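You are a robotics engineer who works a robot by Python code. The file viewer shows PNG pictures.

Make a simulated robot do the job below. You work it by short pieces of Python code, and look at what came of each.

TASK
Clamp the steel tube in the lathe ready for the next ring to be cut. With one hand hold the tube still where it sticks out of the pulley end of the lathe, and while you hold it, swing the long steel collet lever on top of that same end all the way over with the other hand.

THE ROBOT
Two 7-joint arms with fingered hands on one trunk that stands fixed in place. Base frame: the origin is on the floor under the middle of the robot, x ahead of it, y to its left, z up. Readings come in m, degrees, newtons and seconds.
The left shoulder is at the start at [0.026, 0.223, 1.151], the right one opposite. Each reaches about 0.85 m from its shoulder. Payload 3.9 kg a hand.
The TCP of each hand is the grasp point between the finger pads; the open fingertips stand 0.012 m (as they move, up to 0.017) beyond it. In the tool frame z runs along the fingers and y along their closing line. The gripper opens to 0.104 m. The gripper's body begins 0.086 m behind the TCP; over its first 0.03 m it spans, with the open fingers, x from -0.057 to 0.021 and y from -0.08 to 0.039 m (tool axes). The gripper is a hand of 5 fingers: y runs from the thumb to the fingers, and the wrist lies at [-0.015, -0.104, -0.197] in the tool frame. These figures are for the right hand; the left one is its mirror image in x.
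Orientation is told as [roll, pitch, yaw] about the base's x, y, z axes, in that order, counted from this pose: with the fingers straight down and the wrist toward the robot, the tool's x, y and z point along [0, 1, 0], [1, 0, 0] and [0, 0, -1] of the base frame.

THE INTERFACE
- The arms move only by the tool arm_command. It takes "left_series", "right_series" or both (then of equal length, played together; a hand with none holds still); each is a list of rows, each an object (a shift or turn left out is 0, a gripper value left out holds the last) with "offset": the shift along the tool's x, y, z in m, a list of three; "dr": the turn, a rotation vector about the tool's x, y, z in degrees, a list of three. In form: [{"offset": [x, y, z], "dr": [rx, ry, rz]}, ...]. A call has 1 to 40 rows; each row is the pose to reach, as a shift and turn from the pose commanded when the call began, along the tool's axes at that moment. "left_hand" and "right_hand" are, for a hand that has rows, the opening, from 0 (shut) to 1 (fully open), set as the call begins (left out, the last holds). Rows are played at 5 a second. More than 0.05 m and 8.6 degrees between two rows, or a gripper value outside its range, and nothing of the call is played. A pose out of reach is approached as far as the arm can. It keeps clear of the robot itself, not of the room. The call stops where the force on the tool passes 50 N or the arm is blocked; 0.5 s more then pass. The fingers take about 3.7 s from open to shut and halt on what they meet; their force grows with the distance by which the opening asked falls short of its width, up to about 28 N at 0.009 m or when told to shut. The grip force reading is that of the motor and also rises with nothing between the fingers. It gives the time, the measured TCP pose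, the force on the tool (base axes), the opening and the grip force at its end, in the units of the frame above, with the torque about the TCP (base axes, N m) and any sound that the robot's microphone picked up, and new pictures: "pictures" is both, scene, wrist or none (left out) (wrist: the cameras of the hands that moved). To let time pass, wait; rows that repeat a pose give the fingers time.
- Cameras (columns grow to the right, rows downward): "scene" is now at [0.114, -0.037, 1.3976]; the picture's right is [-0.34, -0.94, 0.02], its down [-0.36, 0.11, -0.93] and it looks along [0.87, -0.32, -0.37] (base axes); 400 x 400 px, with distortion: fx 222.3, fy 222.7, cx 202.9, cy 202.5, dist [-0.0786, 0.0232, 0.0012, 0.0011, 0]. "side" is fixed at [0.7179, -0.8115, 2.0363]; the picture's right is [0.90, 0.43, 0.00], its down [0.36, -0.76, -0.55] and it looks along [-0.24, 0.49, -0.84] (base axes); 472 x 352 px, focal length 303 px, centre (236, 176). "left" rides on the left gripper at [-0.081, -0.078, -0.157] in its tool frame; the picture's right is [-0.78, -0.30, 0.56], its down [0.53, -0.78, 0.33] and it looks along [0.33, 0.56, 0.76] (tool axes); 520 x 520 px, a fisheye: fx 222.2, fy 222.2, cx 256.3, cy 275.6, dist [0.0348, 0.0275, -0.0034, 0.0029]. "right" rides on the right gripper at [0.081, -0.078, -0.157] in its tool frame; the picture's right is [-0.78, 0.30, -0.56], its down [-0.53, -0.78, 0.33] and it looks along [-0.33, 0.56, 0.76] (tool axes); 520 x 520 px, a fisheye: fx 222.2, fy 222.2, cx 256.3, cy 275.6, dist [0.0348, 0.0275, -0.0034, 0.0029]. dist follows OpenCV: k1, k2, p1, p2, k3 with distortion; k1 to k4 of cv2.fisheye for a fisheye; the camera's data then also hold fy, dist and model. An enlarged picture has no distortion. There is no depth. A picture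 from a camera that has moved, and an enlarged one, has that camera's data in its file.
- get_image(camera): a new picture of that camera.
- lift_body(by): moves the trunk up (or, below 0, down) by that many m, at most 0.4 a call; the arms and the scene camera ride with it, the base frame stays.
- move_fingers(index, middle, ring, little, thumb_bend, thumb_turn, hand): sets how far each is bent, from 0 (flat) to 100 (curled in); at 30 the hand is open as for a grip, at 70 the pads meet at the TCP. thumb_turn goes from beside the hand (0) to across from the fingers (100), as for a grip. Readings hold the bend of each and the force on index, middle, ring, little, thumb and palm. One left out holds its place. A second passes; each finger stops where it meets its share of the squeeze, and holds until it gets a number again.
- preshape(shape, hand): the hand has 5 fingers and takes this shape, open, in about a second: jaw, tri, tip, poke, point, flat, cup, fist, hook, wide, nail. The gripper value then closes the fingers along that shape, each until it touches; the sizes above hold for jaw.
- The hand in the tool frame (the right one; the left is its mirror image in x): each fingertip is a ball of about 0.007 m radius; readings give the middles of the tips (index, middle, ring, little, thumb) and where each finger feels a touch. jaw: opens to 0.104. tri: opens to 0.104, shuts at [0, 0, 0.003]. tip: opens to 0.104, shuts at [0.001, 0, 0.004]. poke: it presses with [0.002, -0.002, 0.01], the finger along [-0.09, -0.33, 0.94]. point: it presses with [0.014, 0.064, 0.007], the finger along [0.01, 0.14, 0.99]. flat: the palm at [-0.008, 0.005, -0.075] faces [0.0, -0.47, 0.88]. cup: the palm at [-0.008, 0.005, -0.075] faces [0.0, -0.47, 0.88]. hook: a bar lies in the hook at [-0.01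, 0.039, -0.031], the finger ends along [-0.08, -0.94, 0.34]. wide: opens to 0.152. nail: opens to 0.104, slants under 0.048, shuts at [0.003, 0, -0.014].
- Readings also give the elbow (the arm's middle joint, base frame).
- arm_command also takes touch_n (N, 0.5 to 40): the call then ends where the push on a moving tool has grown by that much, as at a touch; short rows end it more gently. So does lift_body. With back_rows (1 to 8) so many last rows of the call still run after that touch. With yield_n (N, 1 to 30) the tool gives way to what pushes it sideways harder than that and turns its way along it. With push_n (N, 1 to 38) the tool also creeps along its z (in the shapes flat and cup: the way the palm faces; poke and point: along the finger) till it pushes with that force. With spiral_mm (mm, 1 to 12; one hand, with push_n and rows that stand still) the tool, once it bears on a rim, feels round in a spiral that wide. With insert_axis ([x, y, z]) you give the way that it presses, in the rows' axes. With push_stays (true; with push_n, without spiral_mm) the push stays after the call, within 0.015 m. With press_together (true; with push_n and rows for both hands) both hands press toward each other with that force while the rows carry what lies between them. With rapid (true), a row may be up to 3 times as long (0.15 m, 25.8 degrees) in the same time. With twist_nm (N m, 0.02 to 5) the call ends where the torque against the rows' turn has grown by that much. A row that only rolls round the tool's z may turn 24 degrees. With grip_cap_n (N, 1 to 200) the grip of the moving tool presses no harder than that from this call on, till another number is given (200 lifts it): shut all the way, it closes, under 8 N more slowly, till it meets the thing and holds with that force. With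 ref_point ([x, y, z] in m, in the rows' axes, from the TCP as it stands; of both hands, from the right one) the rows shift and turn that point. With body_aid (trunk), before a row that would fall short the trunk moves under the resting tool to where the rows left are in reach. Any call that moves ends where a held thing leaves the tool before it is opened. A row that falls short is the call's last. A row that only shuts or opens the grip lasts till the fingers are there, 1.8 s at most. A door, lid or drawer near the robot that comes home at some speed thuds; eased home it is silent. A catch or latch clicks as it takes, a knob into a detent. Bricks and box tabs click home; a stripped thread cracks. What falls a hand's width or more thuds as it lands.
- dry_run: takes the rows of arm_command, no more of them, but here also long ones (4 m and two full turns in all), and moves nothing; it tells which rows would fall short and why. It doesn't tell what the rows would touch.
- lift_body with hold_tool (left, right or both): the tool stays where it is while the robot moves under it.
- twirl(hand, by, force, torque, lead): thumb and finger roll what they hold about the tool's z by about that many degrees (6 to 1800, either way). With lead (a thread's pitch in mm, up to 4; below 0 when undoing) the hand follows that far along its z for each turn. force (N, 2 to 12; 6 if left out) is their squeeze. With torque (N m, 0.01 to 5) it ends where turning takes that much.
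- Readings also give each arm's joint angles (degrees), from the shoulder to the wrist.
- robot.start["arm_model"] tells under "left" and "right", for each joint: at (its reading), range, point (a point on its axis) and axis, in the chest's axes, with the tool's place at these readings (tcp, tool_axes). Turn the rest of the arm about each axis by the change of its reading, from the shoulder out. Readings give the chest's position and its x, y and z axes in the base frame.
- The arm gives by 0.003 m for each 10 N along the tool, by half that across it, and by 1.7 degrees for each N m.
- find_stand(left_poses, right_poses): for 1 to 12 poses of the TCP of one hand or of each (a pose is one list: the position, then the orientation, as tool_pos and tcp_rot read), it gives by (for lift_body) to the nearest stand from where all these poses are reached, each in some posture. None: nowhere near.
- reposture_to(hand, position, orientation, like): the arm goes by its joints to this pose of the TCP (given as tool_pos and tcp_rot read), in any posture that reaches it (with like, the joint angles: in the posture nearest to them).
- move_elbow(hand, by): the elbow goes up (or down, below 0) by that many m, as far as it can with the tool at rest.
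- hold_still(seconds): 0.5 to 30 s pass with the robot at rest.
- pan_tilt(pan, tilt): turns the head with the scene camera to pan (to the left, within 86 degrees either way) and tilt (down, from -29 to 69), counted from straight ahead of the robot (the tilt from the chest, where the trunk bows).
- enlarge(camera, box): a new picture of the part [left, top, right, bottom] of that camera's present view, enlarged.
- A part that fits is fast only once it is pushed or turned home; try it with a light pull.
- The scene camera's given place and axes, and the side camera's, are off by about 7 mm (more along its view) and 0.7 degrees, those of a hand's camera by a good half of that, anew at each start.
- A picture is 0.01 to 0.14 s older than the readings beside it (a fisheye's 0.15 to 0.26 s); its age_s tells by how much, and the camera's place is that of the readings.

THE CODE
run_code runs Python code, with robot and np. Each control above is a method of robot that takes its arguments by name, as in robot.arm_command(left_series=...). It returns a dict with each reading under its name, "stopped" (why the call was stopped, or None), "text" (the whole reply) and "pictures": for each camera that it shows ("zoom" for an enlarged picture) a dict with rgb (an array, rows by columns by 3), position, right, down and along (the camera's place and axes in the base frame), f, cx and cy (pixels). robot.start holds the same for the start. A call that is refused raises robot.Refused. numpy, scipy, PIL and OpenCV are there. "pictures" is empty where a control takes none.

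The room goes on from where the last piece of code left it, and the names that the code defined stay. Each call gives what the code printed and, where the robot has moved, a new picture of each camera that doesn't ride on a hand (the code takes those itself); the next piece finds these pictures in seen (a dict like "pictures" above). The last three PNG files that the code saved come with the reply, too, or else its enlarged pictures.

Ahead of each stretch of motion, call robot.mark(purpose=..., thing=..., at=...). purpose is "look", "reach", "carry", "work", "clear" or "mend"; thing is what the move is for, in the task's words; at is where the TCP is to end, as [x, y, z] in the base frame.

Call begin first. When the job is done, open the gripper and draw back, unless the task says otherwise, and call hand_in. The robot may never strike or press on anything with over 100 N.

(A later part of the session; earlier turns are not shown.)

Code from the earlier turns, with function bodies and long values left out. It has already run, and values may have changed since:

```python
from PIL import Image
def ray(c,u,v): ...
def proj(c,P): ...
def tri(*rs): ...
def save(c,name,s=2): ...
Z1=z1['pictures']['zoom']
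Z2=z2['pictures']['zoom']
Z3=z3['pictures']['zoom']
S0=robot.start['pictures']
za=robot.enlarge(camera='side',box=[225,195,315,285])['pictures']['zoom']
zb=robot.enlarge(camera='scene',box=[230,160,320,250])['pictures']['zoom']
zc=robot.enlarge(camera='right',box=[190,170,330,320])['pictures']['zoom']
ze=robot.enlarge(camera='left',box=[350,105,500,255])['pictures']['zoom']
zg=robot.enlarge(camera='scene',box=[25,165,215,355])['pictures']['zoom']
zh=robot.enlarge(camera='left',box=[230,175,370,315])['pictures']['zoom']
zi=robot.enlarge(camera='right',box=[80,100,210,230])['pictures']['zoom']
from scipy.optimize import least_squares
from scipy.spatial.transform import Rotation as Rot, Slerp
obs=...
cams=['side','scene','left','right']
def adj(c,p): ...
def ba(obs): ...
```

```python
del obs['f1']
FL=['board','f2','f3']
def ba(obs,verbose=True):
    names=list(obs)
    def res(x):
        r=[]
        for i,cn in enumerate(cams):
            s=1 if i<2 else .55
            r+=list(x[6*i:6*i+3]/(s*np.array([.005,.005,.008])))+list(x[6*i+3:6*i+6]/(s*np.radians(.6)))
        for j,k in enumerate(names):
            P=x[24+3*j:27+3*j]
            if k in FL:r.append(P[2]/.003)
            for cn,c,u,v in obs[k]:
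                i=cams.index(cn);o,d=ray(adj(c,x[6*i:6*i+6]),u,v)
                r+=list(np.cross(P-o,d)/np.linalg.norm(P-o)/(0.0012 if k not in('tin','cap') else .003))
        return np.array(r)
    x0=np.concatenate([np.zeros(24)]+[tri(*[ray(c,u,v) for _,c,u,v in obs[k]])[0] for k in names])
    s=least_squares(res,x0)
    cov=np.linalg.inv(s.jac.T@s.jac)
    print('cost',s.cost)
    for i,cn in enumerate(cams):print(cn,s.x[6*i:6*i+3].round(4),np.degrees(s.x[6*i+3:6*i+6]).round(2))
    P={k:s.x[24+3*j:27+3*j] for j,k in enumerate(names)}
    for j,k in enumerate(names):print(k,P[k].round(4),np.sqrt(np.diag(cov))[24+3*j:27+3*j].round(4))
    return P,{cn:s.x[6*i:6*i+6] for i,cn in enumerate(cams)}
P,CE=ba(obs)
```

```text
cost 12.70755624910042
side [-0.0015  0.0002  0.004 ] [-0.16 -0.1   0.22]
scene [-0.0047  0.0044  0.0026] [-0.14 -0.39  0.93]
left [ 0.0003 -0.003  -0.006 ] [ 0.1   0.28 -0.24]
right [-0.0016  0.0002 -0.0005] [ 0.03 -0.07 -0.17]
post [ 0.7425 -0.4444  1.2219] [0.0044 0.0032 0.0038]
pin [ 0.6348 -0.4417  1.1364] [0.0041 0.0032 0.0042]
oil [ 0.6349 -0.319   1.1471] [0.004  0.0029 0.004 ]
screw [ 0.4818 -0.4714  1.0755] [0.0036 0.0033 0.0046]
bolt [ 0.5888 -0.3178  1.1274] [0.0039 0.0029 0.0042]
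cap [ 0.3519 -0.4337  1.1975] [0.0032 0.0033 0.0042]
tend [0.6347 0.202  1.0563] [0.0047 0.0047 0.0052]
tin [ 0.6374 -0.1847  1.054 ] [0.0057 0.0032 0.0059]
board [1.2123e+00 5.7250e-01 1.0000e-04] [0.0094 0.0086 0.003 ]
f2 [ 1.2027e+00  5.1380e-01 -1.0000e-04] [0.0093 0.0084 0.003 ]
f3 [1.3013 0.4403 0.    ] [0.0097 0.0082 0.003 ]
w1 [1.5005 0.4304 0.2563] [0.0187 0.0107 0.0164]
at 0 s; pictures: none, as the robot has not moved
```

```python
R0=np.array([[0,1,0],[1,0,0],[0,0,-1.]]).T
def RM(rpy): return Rot.from_euler('xyz',rpy,degrees=True).as_matrix()@R0
def RPY(R): return Rot.from_matrix(R@R0.T).as_euler('xyz',degrees=True)
def Rz(a): return Rot.from_euler('z',a,degrees=True).as_matrix()
def row(p0,Ra,p,R): return {'offset':[float(v) for v in Ra.T@(np.array(p)-p0)],'dr':[float(v) for v in Rot.from_matrix(Ra.T@R).as_rotvec(degrees=True)]}
st=robot.start
def cur(h,s=None):
    s=s or st
    return np.array(s[h+'_tool_pos']),RM(s[h+'_tcp_rot'])
PIV=np.array([0.7425,-0.4444,1.197]);a0=np.degrees(np.arctan2(0.0107,0.3906));print(a0)
def lev(a,r): return PIV+r*np.array([-np.cos(np.radians(a)),np.sin(np.radians(a)),0])
pl,Rl=cur('left');pr,Rr=cur('right')
for pitch in (0,-20,-40,-60):
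    R=RM([0,pitch,0]);g=np.array([0.635,0.0,1.055])
    d=robot.dry_run(left_series=[row(pl,Rl,g-0.1*R[:,2],R),row(pl,Rl,g,R)])
    print('L',pitch,R[:,2].round(2),d['text'])
for yaw in (90,-90):
  for pitch in (0,-25,-50,-70):
    rows=[]
    R=RM([0,pitch,yaw-a0]);g=lev(a0,.34)
    rows+=[row(pr,Rr,g-0.1*R[:,2],R),row(pr,Rr,g,R)]
    for a in (15,30,45):rows.append(row(pr,Rr,lev(a,.34),RM([0,pitch,yaw-a])))
    d=robot.dry_run(right_series=rows)
    print('R',yaw,pitch,R[:,2].round(2),d['text'])
print(d.keys())
```

```text
1.569154014919186
L 0 [ 0.  0. -1.] every row is in reach
left fingertips at the last pose, as now bent (base frame): [[0.693, -0.006, 1.051], [0.694, 0.011, 1.05], [0.695, 0.028, 1.054], [0.692, 0.043, 1.073], [0.576, 0.0, 1.052]]
L -20 [ 0.34  0.   -0.94] every row is in reach
left fingertips at the last pose, as now bent (base frame): [[0.69, -0.006, 1.071], [0.692, 0.011, 1.071], [0.691, 0.028, 1.075], [0.682, 0.043, 1.091], [0.58, 0.0, 1.032]]
L -40 [ 0.64  0.   -0.77] every row is in reach
left fingertips at the last pose, as now bent (base frame): [[0.681, -0.006, 1.089], [0.683, 0.011, 1.089], [0.681, 0.028, 1.093], [0.666, 0.043, 1.105], [0.591, 0.0, 1.015]]
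L -60 [ 0.87  0.   -0.5 ] every row is in reach
left fingertips at the last pose, as now bent (base frame): [[0.666, -0.006, 1.103], [0.668, 0.011, 1.103], [0.665, 0.028, 1.106], [0.647, 0.043, 1.113], [0.607, 0.0, 1.002]]
R 90 0 [ 0.  0. -1.] right hand would fall short: row 1, 2, 3, 4, 5 (row 1: joint 6, 7 at its end (1 is at the shoulder); short by 0.136 m and 62.0 degrees; another posture of the arm reaches the last pose; with body_aid the robot looks for a place from which the rows are in reach)
right fingertips at the last pose, as now bent (base frame): [[0.54, -0.158, 1.193], [0.552, -0.169, 1.192], [0.564, -0.181, 1.196], [0.574, -0.193, 1.215], [0.461, -0.245, 1.194]]
R 90 -25 [ 0.01  0.42 -0.91] right hand would fall short: row 1, 2, 3, 4, 5 (row 1: joint 6, 7 at its end (1 is at the shoulder); short by 0.146 m and 61.0 degrees; another posture of the arm reaches the last pose; with body_aid the robot looks for a place from which the rows are in reach)
right fingertips at the last pose, as now bent (base frame): [[0.537, -0.161, 1.218], [0.55, -0.172, 1.217], [0.56, -0.185, 1.221], [0.564, -0.202, 1.237], [0.466, -0.24, 1.169]]
R 90 -50 [ 0.02  0.77 -0.64] right hand would fall short: row 1, 2, 3, 4, 5 (row 1: joint 7 at its end (1 is at the shoulder); short by 0.163 m and 65.0 degrees; another posture of the arm reaches the last pose; with body_aid the robot looks for a place from which the rows are in reach)
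right fingertips at the last pose, as now bent (base frame): [[0.527, -0.171, 1.239], [0.54, -0.182, 1.239], [0.549, -0.196, 1.241], [0.549, -0.218, 1.252], [0.477, -0.229, 1.15]]
R 90 -70 [ 0.03  0.94 -0.34] right hand would fall short: row 1, 2, 3, 4, 5 (row 1: joint 7 at its end (1 is at the shoulder); short by 0.19 m and 75.0 degrees; another posture of the arm reaches the last pose; with body_aid the robot looks for a place from which the rows are in reach)
right fingertips at the last pose, as now bent (base frame): [[0.515, -0.183, 1.249], [0.528, -0.194, 1.25], [0.537, -0.208, 1.251], [0.534, -0.232, 1.256], [0.49, -0.216, 1.14]]
R -90 0 [ 0.  0. -1.] right hand would fall short: row 4, 5 (row 4: joint 2, 6 at its end (1 is at the shoulder); short by 0.076 m and 13.0 degrees; the last pose is in reach with the trunk moved by 0.1 m; with body_aid the robot looks for a place from which the rows are in reach)
right fingertips at the last pose, as now bent (base frame): [[0.466, -0.248, 1.193], [0.453, -0.237, 1.192], [0.441, -0.225, 1.196], [0.432, -0.213, 1.215], [0.545, -0.161, 1.194]]
R -90 -25 [-0.01 -0.42 -0.91] right hand would fall short: row 1, 3, 4, 5 (row 1: joint 2, 6 at its end (1 is at the shoulder); short by 0.02 m and 11.0 degrees; no clear posture reaches the last pose from here; it does with the tool turned by [1.0, -29.0, 9.0] degrees about the base axes; with body_aid the robot looks for a place from which the rows are in reach)
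right fingertips at the last pose, as now bent (base frame): [[0.469, -0.245, 1.218], [0.456, -0.234, 1.217], [0.445, -0.221, 1.221], [0.442, -0.203, 1.237], [0.54, -0.166, 1.169]]
R -90 -50 [-0.02 -0.77 -0.64] right hand would fall short: row 1, 2, 3, 4, 5 (row 1: joint 2, 6 at its end (1 is at the shoulder); short by 0.051 m and 27.0 degrees; no clear posture reaches the last pose from here; with body_aid the robot looks for a place from which the rows are in reach)
right fingertips at the last pose, as now bent (base frame): [[0.479, -0.235, 1.239], [0.466, -0.224, 1.239], [0.456, -0.21, 1.241], [0.457, -0.188, 1.252], [0.529, -0.177, 1.15]]
R -90 -70 [-0.03 -0.94 -0.34] right hand would fall short: row 1, 2, 3, 4, 5 (row 1: joint 2, 6 at its end (1 is at the shoulder); short by 0.074 m and 37.0 degrees; no clear posture reaches the last pose from here; it does with the tool turned by [-7.0, -7.0, 28.0] degrees about the base axes; with body_aid the robot looks for a place from which the rows are in reach)
right fingertips at the last pose, as now bent (base frame): [[0.491, -0.223, 1.249], [0.478, -0.212, 1.25], [0.469, -0.197, 1.251], [0.471, -0.174, 1.256], [0.516, -0.19, 1.14]]
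dict_keys(['stopped', 'text', 'right hand would fall short', 'right fingertips at the last pose, as now bent (base frame)', 'pictures'])
at 0 s; pictures: scene, side
```

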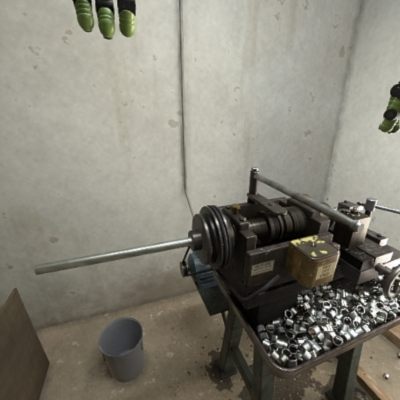

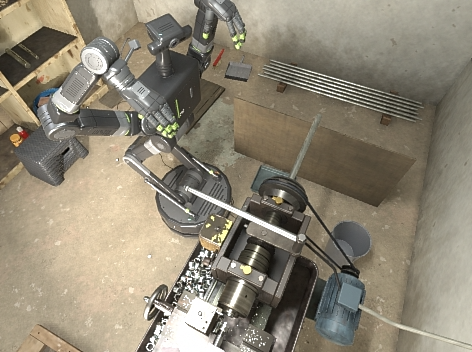

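```python
AM=robot.start['arm_model']
def fk(h,q,s=None,pts=False):
    s=s or st;m=AM[h];R=np.eye(3);t=np.zeros(3);J=[]
    for i in range(7):
        p=np.array(m['point'][i]);ax=np.array(m['axis'][i]);ax=ax/np.linalg.norm(ax)
        J.append(R@p+t)
        Ri=Rot.from_rotvec(ax*np.radians(q[i]-m['at'][i])).as_matrix()
        t=R@(p-Ri@p)+t;R=R@Ri
    C=np.array(s['chest axes']).T;c=np.array(s['chest position'])
    p=c+C@(R@np.array(m['tcp'])+t);Rt=C@R@np.array(m['tool_axes']).T
    if pts:return p,Rt,[c+C@j for j in J]
    return p,Rt
for h in('left','right'):
    p,R,J=fk(h,AM[h]['at'],pts=True);print(p,RPY(R),np.round(J,3))
def ik(h,p,R,q0,w=1e-4,s=None):
    rg=np.array(AM[h]['range'])
    q0=np.clip(q0,rg[:,0]+.01,rg[:,1]-.01)
    def f(q):
        pp,RR=fk(h,q,s)
        return np.concatenate([(pp-p)*10,Rot.from_matrix(RR.T@R).as_rotvec()*2,(q-q0)*w])
    r=least_squares(f,q0,bounds=(rg[:,0],rg[:,1]),x_scale=50,max_nfev=60)
    return r.x,np.linalg.norm(r.fun[:6])
def margin(h,q):
    rg=np.array(AM[h]['range']);return np.min(np.minimum(q-rg[:,0],rg[:,1]-q))
rng=np.random.default_rng(0)
def sols(h,p,R,n=14):
    rg=np.array(AM[h]['range']);out=[]
    for i in range(n):
        q,e=ik(h,p,R,rng.uniform(rg[:,0],rg[:,1]))
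        if e<.01:out.append(q)
    return sorted(out,key=lambda q:-margin(h,q))
def Ry(a): return Rot.from_euler('y',a,degrees=True).as_matrix()
def Rx(a): return Rot.from_euler('x',a,degrees=True).as_matrix()
for name,Rb in (('+90,-50',RM([0,-50,90])),('+90,-25',RM([0,-25,90])),('-90 t25',Ry(-25)@RM([0,0,-90])),('-90 p25 t25',Ry(-25)@RM([0,25,-90])),('-90 p45 t25',Rx(45)@Ry(-25)@RM([0,0,-90]))):
    print(name,Rb.T.round(2).tolist())
    for a in (a0,35):
        for q in sols('right',lev(a,.34),Rz(-a)@Rb)[:3]:
            print('  ',round(a),q.round(0),round(margin('right',q)),fk('right',q,pts=True)[2][3].round(2))
```

```text
[ 0.2991128  -0.03597066  1.47210855] [-0.12054652 -0.03431154 -0.00523107] [[ 0.026  0.154  1.15 ]
 [ 0.026  0.224  1.15 ]
 [ 0.06   0.219  1.242]
 [ 0.138  0.188  1.457]
 [ 0.16   0.13   1.534]
 [ 0.195 -0.021  1.669]
 [ 0.228 -0.021  1.625]]
[ 0.24954116 -0.35499975  1.38653202] [-0.05215888  0.01177254 -0.01859385] [[ 0.026 -0.153  1.15 ]
 [ 0.026 -0.222  1.15 ]
 [ 0.002 -0.297  1.21 ]
 [-0.04  -0.463  1.363]
 [ 0.016 -0.443  1.442]
 [ 0.145 -0.37   1.584]
 [ 0.178 -0.37   1.54 ]]
+90,-50 [[-1.0, 0.0, 0.0], [0.0, 0.64, 0.77], [0.0, 0.77, -0.64]]
   2 [-58. 109.  65.  51.   5. 110.  97.] 5 [ 0.14 -0.53  1.2 ]
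   2 [ 95.  71. -70.  51. -11. 111. 107.] 4 [ 0.15 -0.53  1.16]
   2 [ 87.  70. -56.  51. -16. 111. 110.] 4 [ 0.16 -0.52  1.15]
   35 [100.  84. -80. 109. -24.  34. 124.] 35 [ 0.08 -0.55  1.16]
   35 [ 42.  62.  -3. 109. 117. -53. -28.] 35 [ 0.14 -0.51  1.04]
   35 [-31.  98.  46. 109. -10.  32. 112.] 35 [ 0.07 -0.54  1.19]
+90,-25 [[-1.0, 0.0, 0.0], [0.0, 0.91, 0.42], [0.0, 0.42, -0.91]]
   2 [-44. 113.  59.  54. -17. 110.  99.] 5 [ 0.14 -0.52  1.24]
   2 [ 109.   68.  -73.   54.  146. -115.  -70.] 0 [ 0.16 -0.52  1.19]
   2 [ -25.  130.    2.   54. -164. -110. -104.] 0 [ 0.15 -0.47  1.33]
   35 [ 133.   72. -105.  101.  134.  -54.  -29.] 30 [ 0.12 -0.53  1.22]
   35 [ 142.   71. -117.  101.  -42.   52.  148.] 24 [ 0.11 -0.53  1.24]
   35 [113.  72. -81. 101. -54.  59. 156.] 16 [ 0.14 -0.53  1.19]
-90 t25 [[0.91, 0.0, 0.42], [0.0, -1.0, 0.0], [0.42, 0.0, -0.91]]
   2 [  7. 138.  10. 115.  95. -82. 131.] 9 [ 0.03 -0.44  1.4 ]
   2 [  86.  -15.   34.  115.  -82. -105.   11.] 8 [ 0.34 -0.15  1.13]
   2 [ -17.  114.   51.  115.   78. -111.  129.] 4 [ 0.09 -0.52  1.28]
   35 [ 147.   19. -131.   87.  -67.  115.   -6.] 0 [ 0.22 -0.31  1.4 ]
   35 [ 156.    9. -147.   87.  -56.  103.  -13.] 0 [ 0.19 -0.26  1.43]
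-90 p25 t25 [[0.91, 0.0, 0.42], [0.18, -0.91, -0.38], [0.38, 0.42, -0.82]]
   2 [ 13. 118.  15. 106. -77.  86. -66.] 29 [ 0.02 -0.51  1.31]
   2 [ 16. 134.  -2. 106. -63.  69. -73.] 13 [-0.01 -0.46  1.38]
   2 [ 15. 140.  -7. 106. 123. -63. 104.] 7 [-0.01 -0.43  1.4 ]
   35 [ 135.   42. -100.  101.  -82.  115.   -1.] 0 [ 0.22 -0.42  1.32]
   35 [-23. 147.  49. 101. -67.  95.  -6.] 0 [ 0.16 -0.39  1.4 ]
   35 [ 160.   30. -136.  101.  116.  -91.  172.] 0 [ 0.15 -0.38  1.41]
-90 p45 t25 [[0.91, -0.3, 0.3], [0.0, -0.71, -0.71], [0.42, 0.64, -0.64]]
   2 [ 14. 116.  10.  96. 120. -86. 119.] 29 [ 0.02 -0.52  1.3 ]
   2 [-12. 102.  50.  96. -74. 102. -55.] 13 [ 0.06 -0.54  1.23]
   2 [-16. 101.  56.  96. -75. 103. -54.] 12 [ 0.06 -0.54  1.22]
   35 [-37. 129.  72. 106. -74.  97.  13.] 18 [ 0.17 -0.46  1.32]
   35 [ 154.   47. -123.  106.  -68.   88.   10.] 16 [ 0.15 -0.45  1.35]
   35 [ -38.  129.   74.  106.  105.  -97. -167.] 5 [ 0.18 -0.46  1.31]
at 0 s; pictures: none, as the robot has not moved
```

```python
def RB(roll,tilt): return Rx(roll)@Ry(-tilt)@RM([0,0,-90])
for roll in (30,45,60,75):
  for tilt in (10,20,30):
    Rb=RB(roll,tilt);R=Rz(-a0)@Rb;g=lev(a0,.32)
    rows=[row(pr,Rr,g-0.08*R[:,2],R),row(pr,Rr,g,R)]
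    for a in (10,20,30,40,50):rows.append(row(pr,Rr,lev(a,.32),Rz(-a)@Rb))
    d=robot.dry_run(right_series=rows)
    print(roll,tilt,d['text'].split('\n')[0][:200])
```

```text
30 10 right hand would fall short: row 7 (row 7: joint 2, 6 at its end (1 is at the shoulder); short by 0.037 m and 6.0 degrees; another posture of the arm reaches the last pose; with body_aid the robot loo
30 20 right hand would fall short: row 7 (row 7: joint 2, 6 at its end (1 is at the shoulder); short by 0.038 m and 7.0 degrees; another posture of the arm reaches the last pose; with body_aid the robot loo
30 30 right hand would fall short: row 7 (row 7: joint 2, 6 at its end (1 is at the shoulder); short by 0.044 m and 8.0 degrees; another posture of the arm reaches the last pose; with body_aid the robot loo
45 10 every row is in reach
45 20 every row is in reach
45 30 right hand would fall short: row 7 (row 7: joint 2 at its end (1 is at the shoulder); short by 0.005 m and 1.0 degrees; another posture of the arm reaches the last pose; with body_aid the robot looks 
60 10 every row is in reach
60 20 every row is in reach
60 30 every row is in reach
75 10 every row is in reach
75 20 every row is in reach
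75 30 every row is in reach
at 0 s; pictures: scene, side
```

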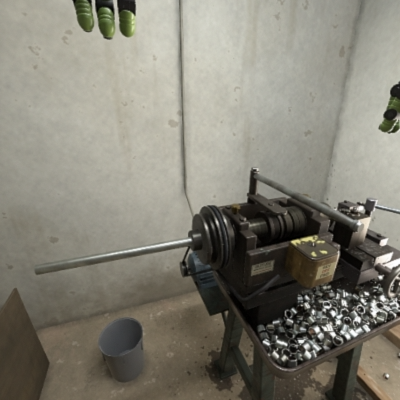

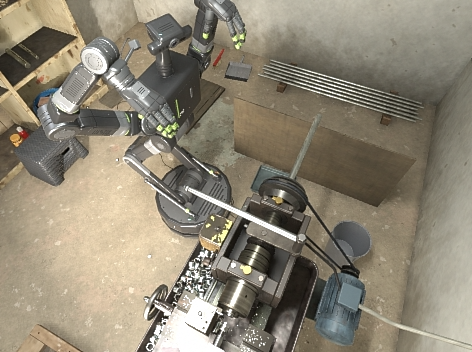

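```python
def ease(n):
    t=np.arange(1,n+1)/n
    return t*t*(3-2*t)
def line(p0,Ra,p1,R1,n,via=None):
    sl=Slerp([0,1],Rot.from_matrix([Ra,R1]));out=[]
    for s in ease(n):
        p=p0+(p1-p0)*s if via is None else (1-s)**2*p0+2*s*(1-s)*np.array(via)+s*s*p1
        out.append((p,sl(min(s,1)).as_matrix()))
    return out
def rows_of(p0,Ra,path): return [row(p0,Ra,p,R) for p,R in path]
Rb=RB(48,15);RRg=Rz(-a0)@Rb;gR=lev(a0,.325)
for pitch in (-25,-40,-55):
    RLg=RM([0,pitch,0]);gL=np.array([0.636,0.0,1.055])
    pathL=line(pl,Rl,gL-0.07*RLg[:,2],RLg,18,via=gL-0.24*RLg[:,2])
    q=np.array(st['left_joint angles'])
    for p,R in pathL+[(gL,RLg)]:q,e=ik('left',p,R,q)
    print(pitch,q.round(0),e,np.round(fk('left',q,pts=True)[2],2)[[3,5]])
RLg=RM([0,-40,0])
preL=gL-0.07*RLg[:,2];preR=gR-0.07*RRg[:,2]
pathL=line(pl,Rl,preL,RLg,20,via=gL-0.24*RLg[:,2])
pathR=line(pr,Rr,preR,RRg,20,via=gR-0.15*RRg[:,2]+[0,0.02,0.02])
q=np.array(st['right_joint angles'])
for p,R in pathR:
    q,e=ik('right',p,R,q);print(p.round(3),q.round(0),round(e,3))
print(robot.dry_run(left_series=rows_of(pl,Rl,pathL),right_series=rows_of(pr,Rr,pathR))['text'])
```

```text
-25 [ 117.   12. -115.   88. -132.   62.  -84.] 4.954007777814449e-06 [[0.33 0.27 1.27]
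 [0.46 0.02 1.19]]
-40 [ 116.   11. -121.   95. -153.   69.  -66.] 4.9055133160843885e-06 [[0.33 0.27 1.27]
 [0.43 0.01 1.14]]
-55 [ 121.    2. -138.   97. -164.   78.  -43.] 2.0332576224907227e-05 [[0.32 0.22 1.29]
 [0.41 0.01 1.08]]
[ 0.251 -0.361  1.387] [  25.  131.   33.   89.  -51.  100. -159.] 0.0
[ 0.256 -0.367  1.384] [  24.  130.   32.   89.  -51.  100. -158.] 0.0
[ 0.264 -0.377  1.379] [  24.  130.   30.   88.  -52.  100. -156.] 0.0
[ 0.274 -0.39   1.373] [  23.  130.   28.   87.  -53.  100. -154.] 0.0
[ 0.286 -0.405  1.365] [  21.  129.   26.   85.  -54.   99. -152.] 0.0
[ 0.299 -0.42   1.356] [  20.  129.   24.   83.  -55.   99. -149.] 0.0
[ 0.312 -0.435  1.346] [  17.  129.   22.   81.  -55.   98. -145.] 0.0
[ 0.325 -0.449  1.336] [  15.  129.   20.   78.  -56.   98. -141.] 0.0
[ 0.338 -0.461  1.325] [  13.  129.   18.   76.  -55.   98. -136.] 0.0
[ 0.35  -0.472  1.315] [  10.  129.   16.   73.  -54.   97. -131.] 0.0
[ 0.36  -0.48   1.304] [   8.  129.   15.   71.  -53.   97. -126.] 0.0
[ 0.37  -0.486  1.293] [   6.  129.   14.   70.  -52.   97. -120.] 0.0
[ 0.377 -0.49   1.283] [   4.  129.   12.   68.  -50.   97. -115.] 0.0
[ 0.384 -0.492  1.273] [   3.  129.   11.   68.  -48.   97. -109.] 0.0
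[ 0.389 -0.492  1.265] [   2.  129.   10.   68.  -47.   97. -103.] 0.0
[ 0.392 -0.491  1.257] [  2. 129.   9.  69. -45.  96. -98.] 0.0
[ 0.395 -0.489  1.251] [  1. 128.   8.  69. -44.  96. -94.] 0.0
[ 0.397 -0.487  1.246] [  2. 128.   7.  70. -43.  95. -91.] 0.0
[ 0.398 -0.486  1.243] [  2. 128.   7.  70. -43.  95. -88.] 0.0
[ 0.398 -0.485  1.242] [  2. 128.   7.  71. -43.  95. -88.] 0.0
every row is in reach
left fingertips at the last pose, as now bent (base frame): [[0.637, -0.006, 1.143], [0.639, 0.011, 1.143], [0.637, 0.028, 1.146], [0.622, 0.043, 1.159], [0.547, 0.0, 1.069]]
right fingertips at the last pose, as now bent (base frame): [[0.404, -0.522, 1.197], [0.388, -0.518, 1.193], [0.371, -0.517, 1.192], [0.351, -0.526, 1.204], [0.4, -0.443, 1.284]]
at 0 s; pictures: scene, side
```

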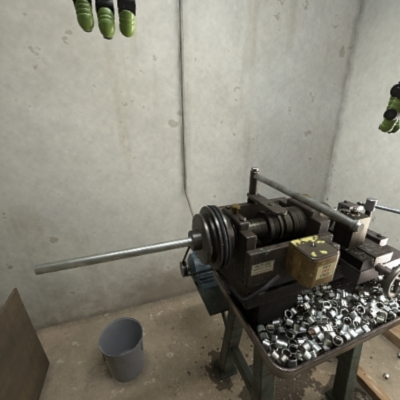

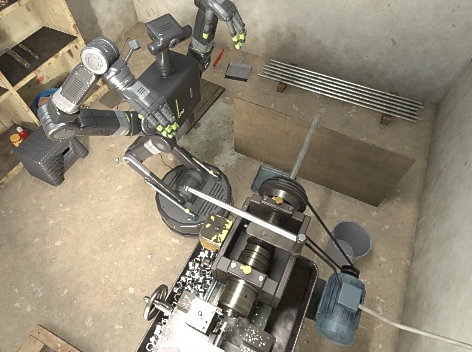

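```python
RLg=RM([0,-30,0]);preL=gL-0.065*RLg[:,2];preR=gR-0.065*RRg[:,2]
pathL=line(pl,Rl,preL,RLg,20,via=gL-0.24*RLg[:,2])
pathR=line(pr,Rr,preR,RRg,20,via=gR-0.15*RRg[:,2]+[0,0.02,0.02])
d=robot.dry_run(left_series=rows_of(pl,Rl,pathL),right_series=rows_of(pr,Rr,pathR))['text'];print(d)
assert d.startswith('every')
robot.mark(purpose='reach',thing='steel tube (left hand) and collet lever (right hand)',at=[float(v) for v in preL])
st=robot.arm_command(left_series=rows_of(pl,Rl,pathL),right_series=rows_of(pr,Rr,pathR),left_hand=0.7,right_hand=0.7,pictures='wrist')
print(st['text'])
L1=robot.get_image(camera='left')['pictures']['left'];R1=robot.get_image(camera='right')['pictures']['right']
save(L1,'l.png');save(R1,'r.png')
```

```text
every row is in reach
left fingertips at the last pose, as now bent (base frame): [[0.655, -0.006, 1.137], [0.657, 0.011, 1.137], [0.655, 0.028, 1.14], [0.643, 0.043, 1.155], [0.553, 0.0, 1.08]]
right fingertips at the last pose, as now bent (base frame): [[0.406, -0.518, 1.194], [0.39, -0.515, 1.19], [0.372, -0.514, 1.189], [0.353, -0.523, 1.2], [0.402, -0.44, 1.281]]
clock: 5.3
left_tool_pos: [0.6038, 0.0006, 1.1101]
left_tcp_rot: [-0.1, -29.6, 0.0]
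left_force: [0.5, 0.3, -0.9]
left_moment: [-0.03, -0.06, -0.03]
left_opening: 0.0745
left_grip_force: 0.1
left_shape: jaw
left_bend: [42.0, 42.0, 42.0, 43.0, 41.0, 99.0]
left_finger forces: [0.0, 0.0, 0.0, 0.1, 0.0, 0.1]
left_fingertips: [[-0.0059, 0.0432, 0.0043], [0.0118, 0.0428, 0.0035], [0.0268, 0.0434, 0.0008], [0.0418, 0.0453, -0.0137], [-0.0001, -0.0442, 0.003]]
left_joint angles: [126.1, 14.3, -116.4, 97.6, -131.3, 65.1, -79.1]
left_elbow: [0.3036, 0.2874, 1.316]
right_tool_pos: [0.4, -0.4789, 1.2378]
right_tcp_rot: [14.8, 48.2, -92.0]
right_force: [-0.1, -0.2, 0.6]
right_moment: [-0.02, 0.03, 0.0]
right_opening: 0.0748
right_grip_force: 0.0
right_shape: jaw
right_bend: [42.0, 42.0, 42.0, 43.0, 41.0, 99.0]
right_finger forces: [0.0, 0.0, 0.0, 0.0, 0.0, 0.1]
right_fingertips: [[0.0059, 0.0429, 0.0043], [-0.0105, 0.0434, 0.0042], [-0.0269, 0.0437, 0.0001], [-0.0418, 0.0451, -0.0136], [0.0005, -0.0446, 0.0033]]
right_joint angles: [2.2, 128.0, 6.8, 72.7, -42.7, 94.2, -85.9]
right_elbow: [0.0483, -0.4793, 1.3537]
left joints allow a turn about the tool's z of: [50.0, -120.0]
right joints allow a turn about the tool's z of: [40.0, -100.0]
trunk travel left (down, up): [-0.267, 0.124]
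chest position: [-0.0124, -0.0022, 1.153]
chest axes: [[0.9984, 0.0001, -0.0573], [0.0, 1.0, 0.0018], [0.0573, -0.0018, 0.9984]]
head pan, tilt: [-19.9, 18.8]
at 5 s; pictures: scene, side, l.png, r.png
```

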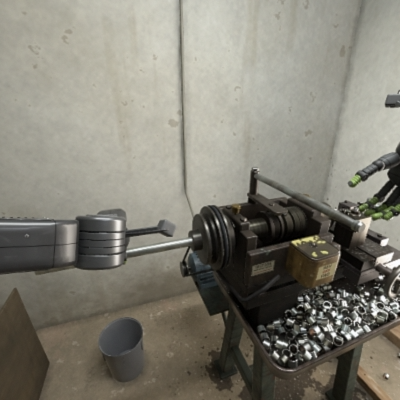

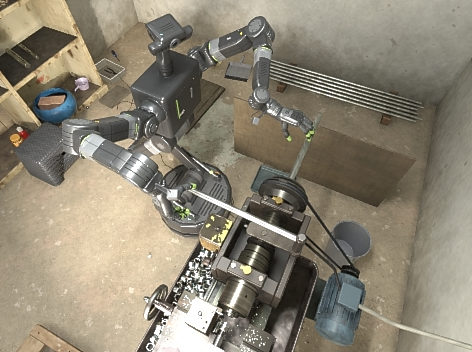

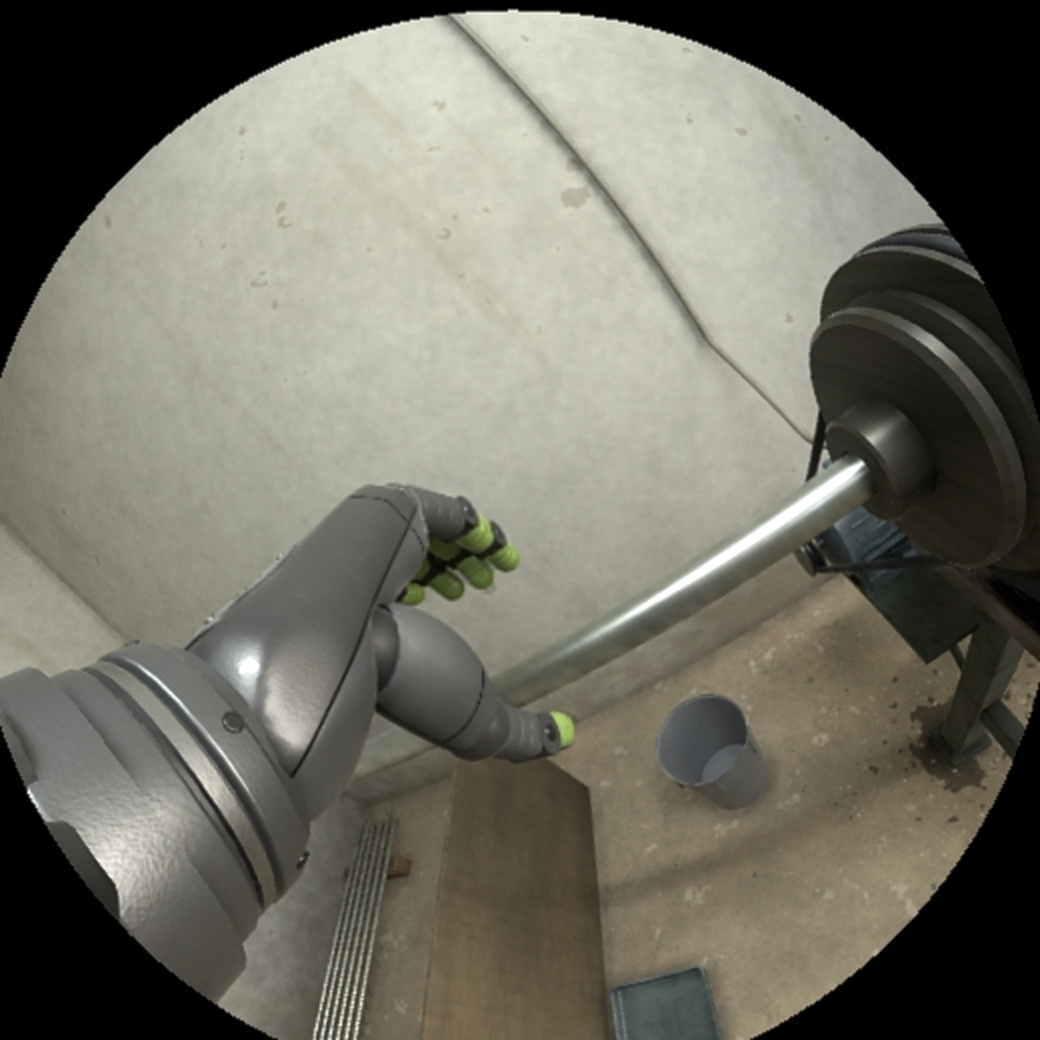

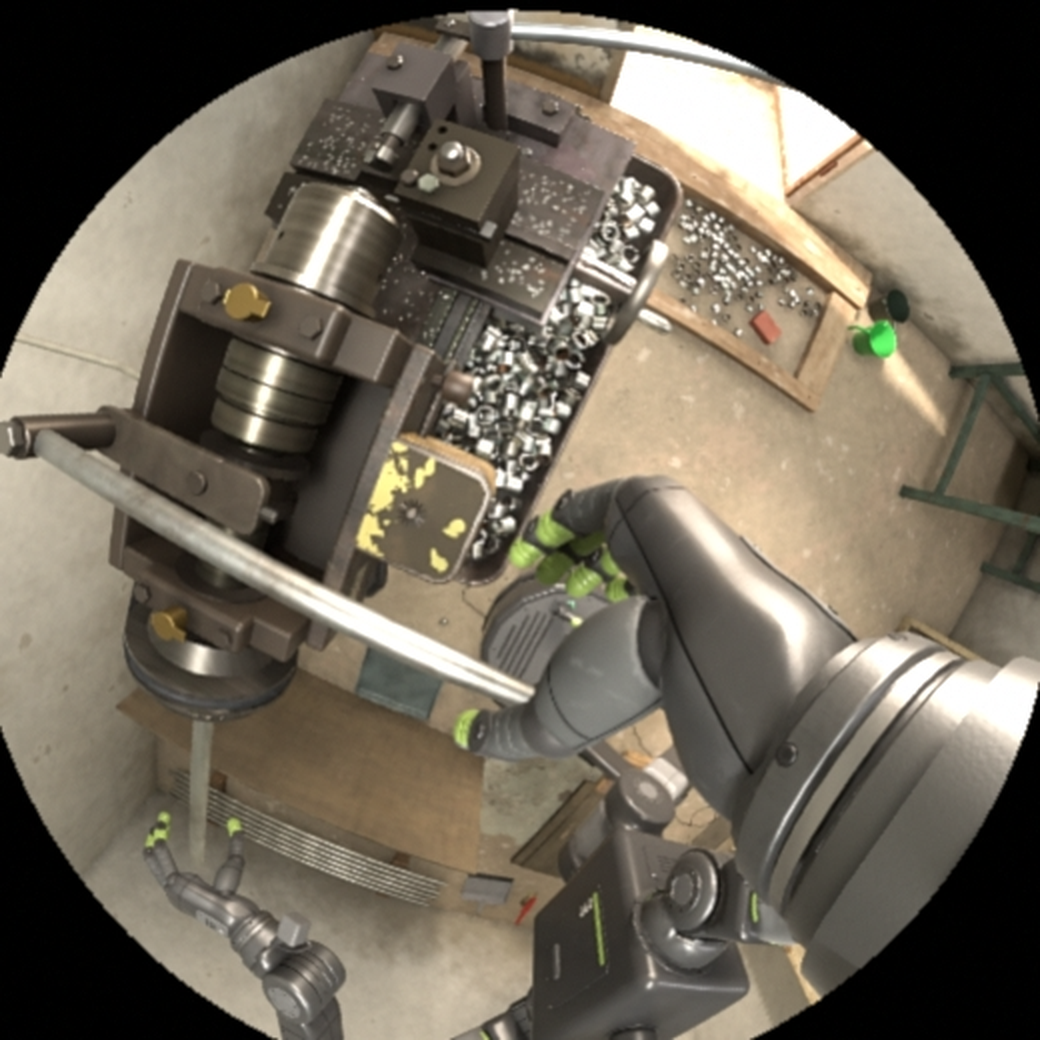

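```python
from PIL import ImageDraw
def overlay(c,cn,pts,name,s=2):
    im=Image.fromarray(c['rgb']);im=im.resize((im.width*s,im.height*s),Image.LANCZOS);D=ImageDraw.Draw(im)
    ca=adj(c,CE[cn])
    for p in pts:
        if (np.array(p)-ca['position'])@ca['along']<=0.01:continue
        u,v=proj(ca,p)*s;D.ellipse([u-3,v-3,u+3,v+3],fill=(255,0,0))
    im.save(name)
def tips(h):
    p,R=cur(h);return [p+R@np.array(t) for t in st[h+'_fingertips']]
tubepts=[P['tin']+(P['tend']-P['tin'])*t for t in np.linspace(0,1,20)]
levpts=[lev(a0,r) for r in np.linspace(0,.39,20)]
zl=robot.enlarge(camera='left',box=[230,190,440,400])['pictures']['zoom']
zr=robot.enlarge(camera='right',box=[90,190,300,400])['pictures']['zoom']
zs=robot.enlarge(camera='side',box=[160,110,330,240])['pictures']['zoom']
overlay(zl,'left',tubepts+tips('left'),'a.png');overlay(zr,'right',levpts+tips('right')+[P['pin'],P['screw'],P['bolt'],P['oil']],'b.png')
overlay(zs,'side',tubepts+levpts+tips('left')+tips('right'),'c.png')
```

```text
at 5 s; pictures: a.png, b.png, c.png
```

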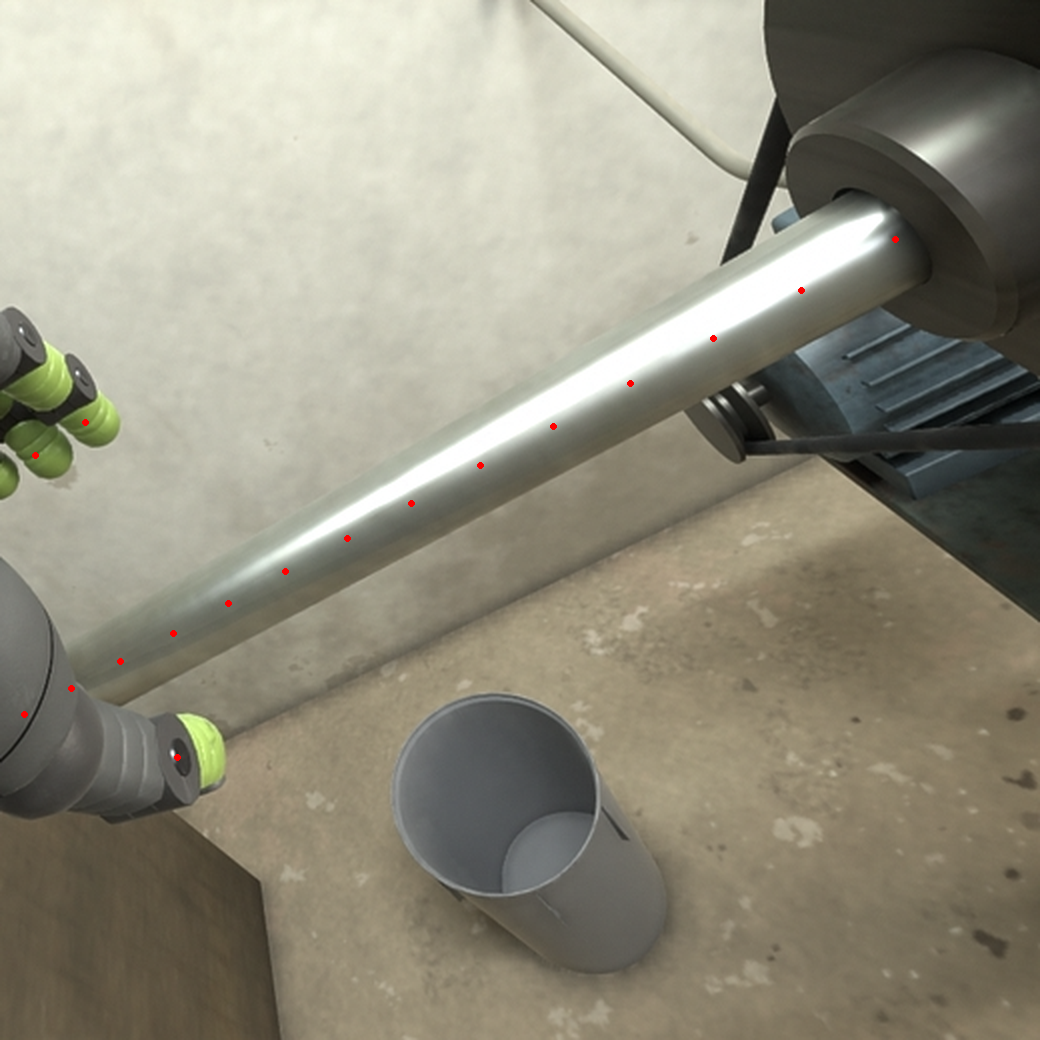

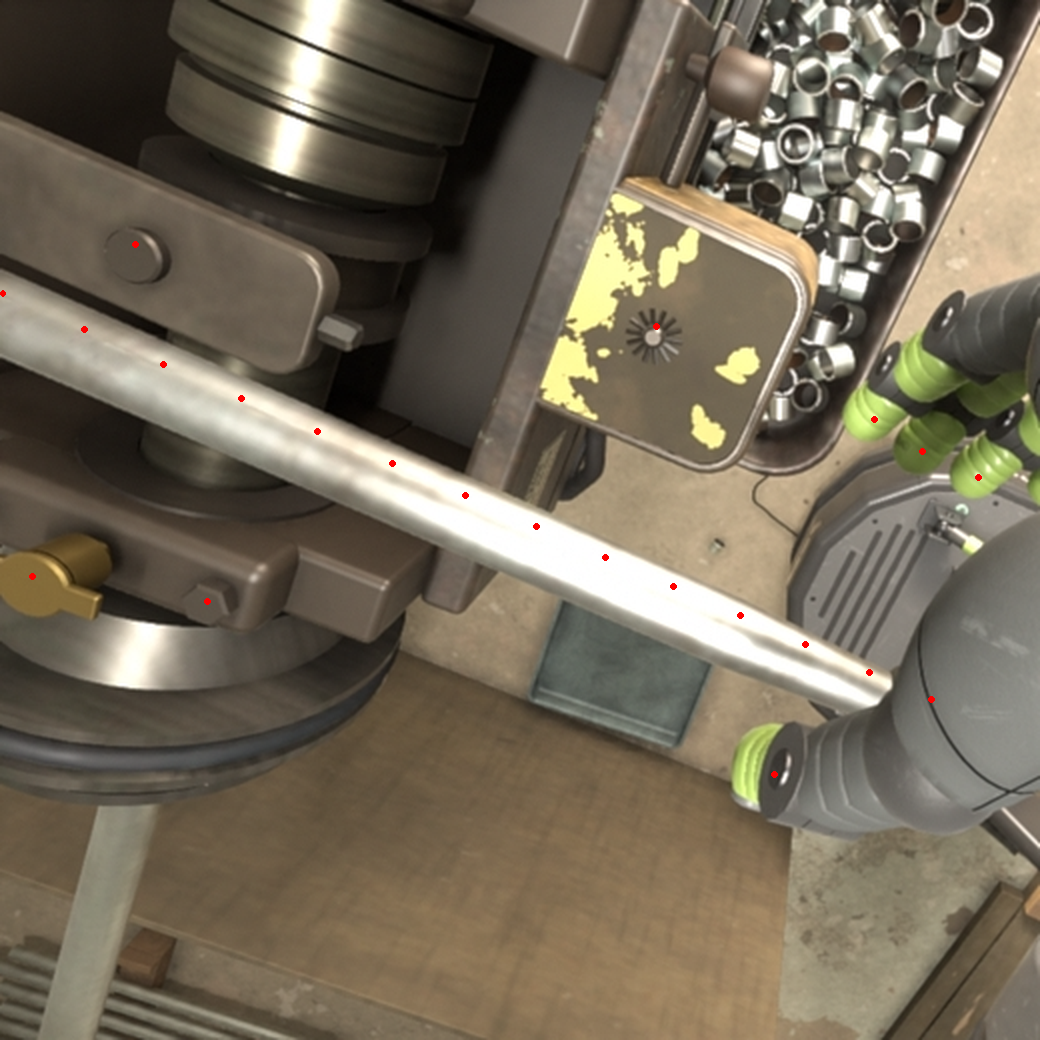

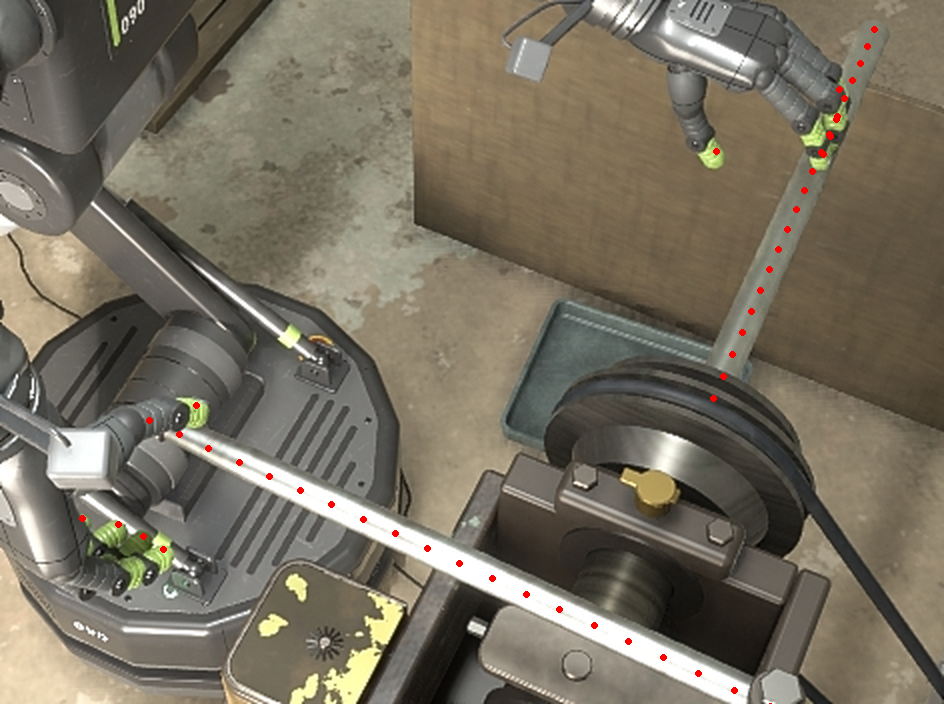

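```python
obs['pin'].append(('right',zr,133/2,257/2));obs['screw'].append(('right',zr,653/2,337/2));obs['bolt'].append(('right',zr,209/2,606/2));obs['oil'].append(('right',zr,30/2,583/2))
obs['post'].append(('right',R1,10/2,438/2))
obs['board'].append(('left',zl,260/2,881/2));obs['f2'].append(('left',zl,292/2,874/2));obs['f3'].append(('left',zl,318/2,801/2))
edges={'tube':[('left',zl,u/2,v/2) for u,v in[(722,265),(835,200),(925,286),(686,410),(118,706),(70,648)]]+[('right',zr,u/2,v/2) for u,v in[(97,808),(158,808),(42,1030),(100,1030)]]+[('scene',zg,u/2,v/2) for u,v in[(62,413),(66,456),(690,296),(696,331)]]+[('left',zh,u/2,v/2) for u,v in[(65,826),(90,863),(705,383),(733,429)]]+[('side',zs,u/2,v/2) for u,v in[(712,358),(744,368),(858,30),(886,42)]],
'lever':[('right',zr,u/2,v/2) for u,v in[(0,270),(0,357),(466,473),(432,543),(888,676),(840,714),(708,660)]]+[('right',zc,u/2,v/2) for u,v in[(431,882),(478,897),(545,603),(604,600),(708,222),(747,236)]]+[('scene',zb,u/2,v/2) for u,v in[(250,131),(230,178),(798,379),(798,464)]]+[('side',za,u/2,v/2) for u,v in[(678,314),(665,360),(0,52),(30,11)]]}
fix=[('left',zl,97/2,424/2,tips('left')[0]),('right',zr,866/2,418/2,tips('right')[0])]
def ba2():
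    names=list(obs);n=len(names)
    def parts(x):
        y=x[24+3*n:]
        return {'tube':(np.array([y[0],0,y[1]]),np.array([y[2],1,y[3]]),y[4]),'lever':(np.array([.42,y[5],y[6]]),np.array([-1,y[7],0]),y[8])}
    def res(x,pr=False):
        r=[]
        for i,cn in enumerate(cams):
            s=1 if i<2 else .55
            r+=list(x[6*i:6*i+3]/(s*np.array([.005,.005,.008])))+list(x[6*i+3:6*i+6]/(s*np.radians(.6)))
        def rr(cn,c,u,v):
            i=cams.index(cn);return ray(adj(c,x[6*i:6*i+6]),u,v)
        for j,k in enumerate(names):
            Pp=x[24+3*j:27+3*j]
            if k in FL:r.append(Pp[2]/.003)
            for ob in obs[k]:
                o,d=rr(*ob)
                r+=list(np.cross(Pp-o,d)/np.linalg.norm(Pp-o)/(0.0015 if k not in('tin','cap') and ob[1] is not R1 else .004))
        for k,(p,ax,rad) in parts(x).items():
            e=[]
            for ob in edges[k]:
                o,d=rr(*ob);nn=np.cross(d,ax);nn/=np.linalg.norm(nn);e.append((abs((p-o)@nn)-rad)/.0008)
            r+=e
            if pr:print(k,p.round(4),ax.round(4),round(rad,4),np.round(e,1))
        for cn,c,u,v,Pp in fix:
            o,d=rr(cn,c,u,v);r+=list(np.cross(Pp-o,d)/.002)
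        return np.array(r)
    x0=np.concatenate([CE[c] for c in cams]+[P[k] for k in names]+[[.636,1.055,0,0,.012,-.432,1.2,.02,.01]])
    s=least_squares(res,x0,loss='soft_l1',x_scale=.001);res(s.x,True);print(s.cost)
    for i,cn in enumerate(cams):print(cn,s.x[6*i:6*i+3].round(4),np.degrees(s.x[6*i+3:6*i+6]).round(2))
    PP={k:s.x[24+3*j:27+3*j] for j,k in enumerate(names)}
    for k in names:print(k,PP[k].round(4))
    return PP,{cn:s.x[6*i:6*i+6] for i,cn in enumerate(cams)},parts(s.x)
P,CE,CY=ba2()
```

```text
tube [0.6352 0.     1.0584] [-0.0046  1.      0.0012] 0.0122 [ 1.1  1.1  1.   0.6 -0.6 -1.4  0.6 -0.8 -0.7  1.8  0.1 -0.1  0.3  0.3
  0.1 -0.6 -0.4  0.2 -1.  -0.6 -0.1 -0. ]
lever [ 0.42   -0.4334  1.2008] [-1.      0.0325  0.    ] 0.0093 [ 0.2  0.8  1.3  0.7 -3.8 -0.7  0.2 -2.6 -2.1 -0.6  0.8 -0.3  0.1 -0.5
  1.   0.3  0.5 -0.8 -0.7  0.6  1. ]
30.142403769795866
side [-0.001   0.0008  0.0032] [-0.02 -0.13  0.27]
scene [-0.0049  0.0019  0.0009] [-0.15 -0.4   0.93]
left [-0.0018 -0.0042 -0.0081] [ 0.06  0.27 -0.14]
right [-0.     -0.002  -0.0029] [-0.08 -0.18 -0.08]
post [ 0.7422 -0.4441  1.224 ]
pin [ 0.634  -0.4408  1.1393]
oil [ 0.6352 -0.3187  1.1494]
screw [ 0.4811 -0.4699  1.0789]
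bolt [ 0.5888 -0.3176  1.1292]
cap [ 0.3515 -0.4327  1.2004]
tend [0.6349 0.2027 1.0592]
tin [ 0.6369 -0.1841  1.057 ]
board [1.2132 0.5751 0.    ]
f2 [ 1.2039e+00  5.1570e-01 -1.0000e-04]
f3 [1.3025e+00 4.4200e-01 1.0000e-04]
w1 [1.5    0.431  0.2588]
at 5 s; pictures: none, as the robot has not moved
```

```python
PIV=np.array([0.7422,-0.4441,1.201]);a0=1.9;rG=.325
gL=np.array([0.6352,0,1.058]);gR=lev(a0,rG);RRg2=Rz(-a0)@Rb
cmdL=(preL,RLg);cmdR=(preR,RRg)
tL=gL+0.003*RLg[:,2];tR=gR+0.003*RRg2[:,2]
robot.mark(purpose='reach',thing='steel tube (left hand) and collet lever (right hand)',at=[float(v) for v in tL])
st=robot.arm_command(left_series=rows_of(*cmdL,line(*cmdL,tL,RLg,7)),right_series=rows_of(*cmdR,line(*cmdR,tR,RRg2,7)),left_hand=0.48,right_hand=0.45)
cmdL=(tL,RLg);cmdR=(tR,RRg2)
def show(s,hs=('left','right')):
    print('stopped',s['stopped'],'clock',s['clock'])
    for l in s['text'].split('\n'):
        if any(l.startswith(h) for h in hs) and 'allow' not in l or not l.startswith(('left','right','chest','head','trunk','clock')):print(l)
show(st)
assert not st['stopped'] and np.linalg.norm(st['left_force'])<4 and np.linalg.norm(st['right_force'])<4
robot.mark(purpose='reach',thing='steel tube',at=[float(v) for v in tL])
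st=robot.arm_command(left_series=[{}],left_hand=0.0)
show(st,('left',))
zl2=robot.enlarge(camera='left',box=[170,230,350,410])['pictures']['zoom'];save(zl2,'a.png')
zr2=robot.enlarge(camera='right',box=[170,230,350,410])['pictures']['zoom'];save(zr2,'b.png')
```

```text
stopped None clock 7.0
left_tool_pos: [0.6371, 0.0007, 1.0539]
left_tcp_rot: [0.0, -29.6, -0.1]
left_force: [0.1, -0.1, 0.6]
left_moment: [0.01, 0.05, -0.02]
left_opening: 0.0499
left_grip_force: 0.1
left_shape: jaw
left_bend: [51.0, 51.0, 50.0, 51.0, 50.0, 100.0]
left_finger forces: [0.0, 0.1, 0.1, 0.0, 0.0, 0.0]
left_fingertips: [[-0.0064, 0.0323, 0.0045], [0.0115, 0.0318, 0.0035], [0.0266, 0.0329, 0.0005], [0.0421, 0.0353, -0.0124], [0.001, -0.0332, 0.0032]]
left_joint angles: [118.5, 11.9, -119.4, 91.5, -138.4, 61.7, -76.3]
left_elbow: [0.3219, 0.2726, 1.2823]
right_tool_pos: [0.4205, -0.4301, 1.1985]
right_tcp_rot: [14.8, 48.0, -92.1]
right_force: [0.2, -1.1, 0.7]
right_moment: [0.03, -0.02, -0.02]
right_opening: 0.0472
right_grip_force: 0.1
right_shape: jaw
right_bend: [52.0, 52.0, 52.0, 53.0, 52.0, 100.0]
right_finger forces: [0.0, 0.1, 0.0, 0.1, 0.0, 0.0]
right_fingertips: [[0.0053, 0.0308, 0.0036], [-0.0116, 0.0304, 0.0038], [-0.0275, 0.0304, -0.0001], [-0.0422, 0.0335, -0.012], [0.0002, -0.0319, 0.0025]]
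right_joint angles: [1.5, 127.8, 7.2, 84.8, -43.0, 84.9, -77.5]
right_elbow: [0.0512, -0.4796, 1.3537]
stopped None clock 9.3
left_tool_pos: [0.6372, -0.0, 1.0511]
left_tcp_rot: [0.2, -29.5, -0.6]
left_force: [3.1, 0.1, 0.8]
left_mean force: [1.13, 0.02, 0.23]
left_moment: [0.2, 0.0, -0.18]
left_opening: 0.0153
left_grip_force: 27.6
left_shape: jaw
left_bend: [66.0, 65.0, 63.0, 64.0, 64.0, 100.0]
left_finger forces: [12.4, 5.8, 2.9, 4.1, 23.4, 0.0]
left_fingertips: [[-0.0057, 0.0136, 0.0028], [0.0104, 0.0145, 0.003], [0.0281, 0.017, -0.0006], [0.0418, 0.0173, -0.0116], [0.0004, -0.0133, 0.0015]]
left_touch: [[-0.0064, 0.0116, -0.0003], [0.0101, 0.0107, 0.0008], [0.0273, 0.0116, -0.0021], [0.0417, 0.0127, -0.0118], [0.0005, -0.0098, -0.0033]]
left_joint angles: [118.5, 11.9, -119.6, 91.5, -138.5, 61.6, -76.4]
left_elbow: [0.3241, 0.276, 1.2791]
at 9 s; pictures: scene, side, a.png, b.png
```

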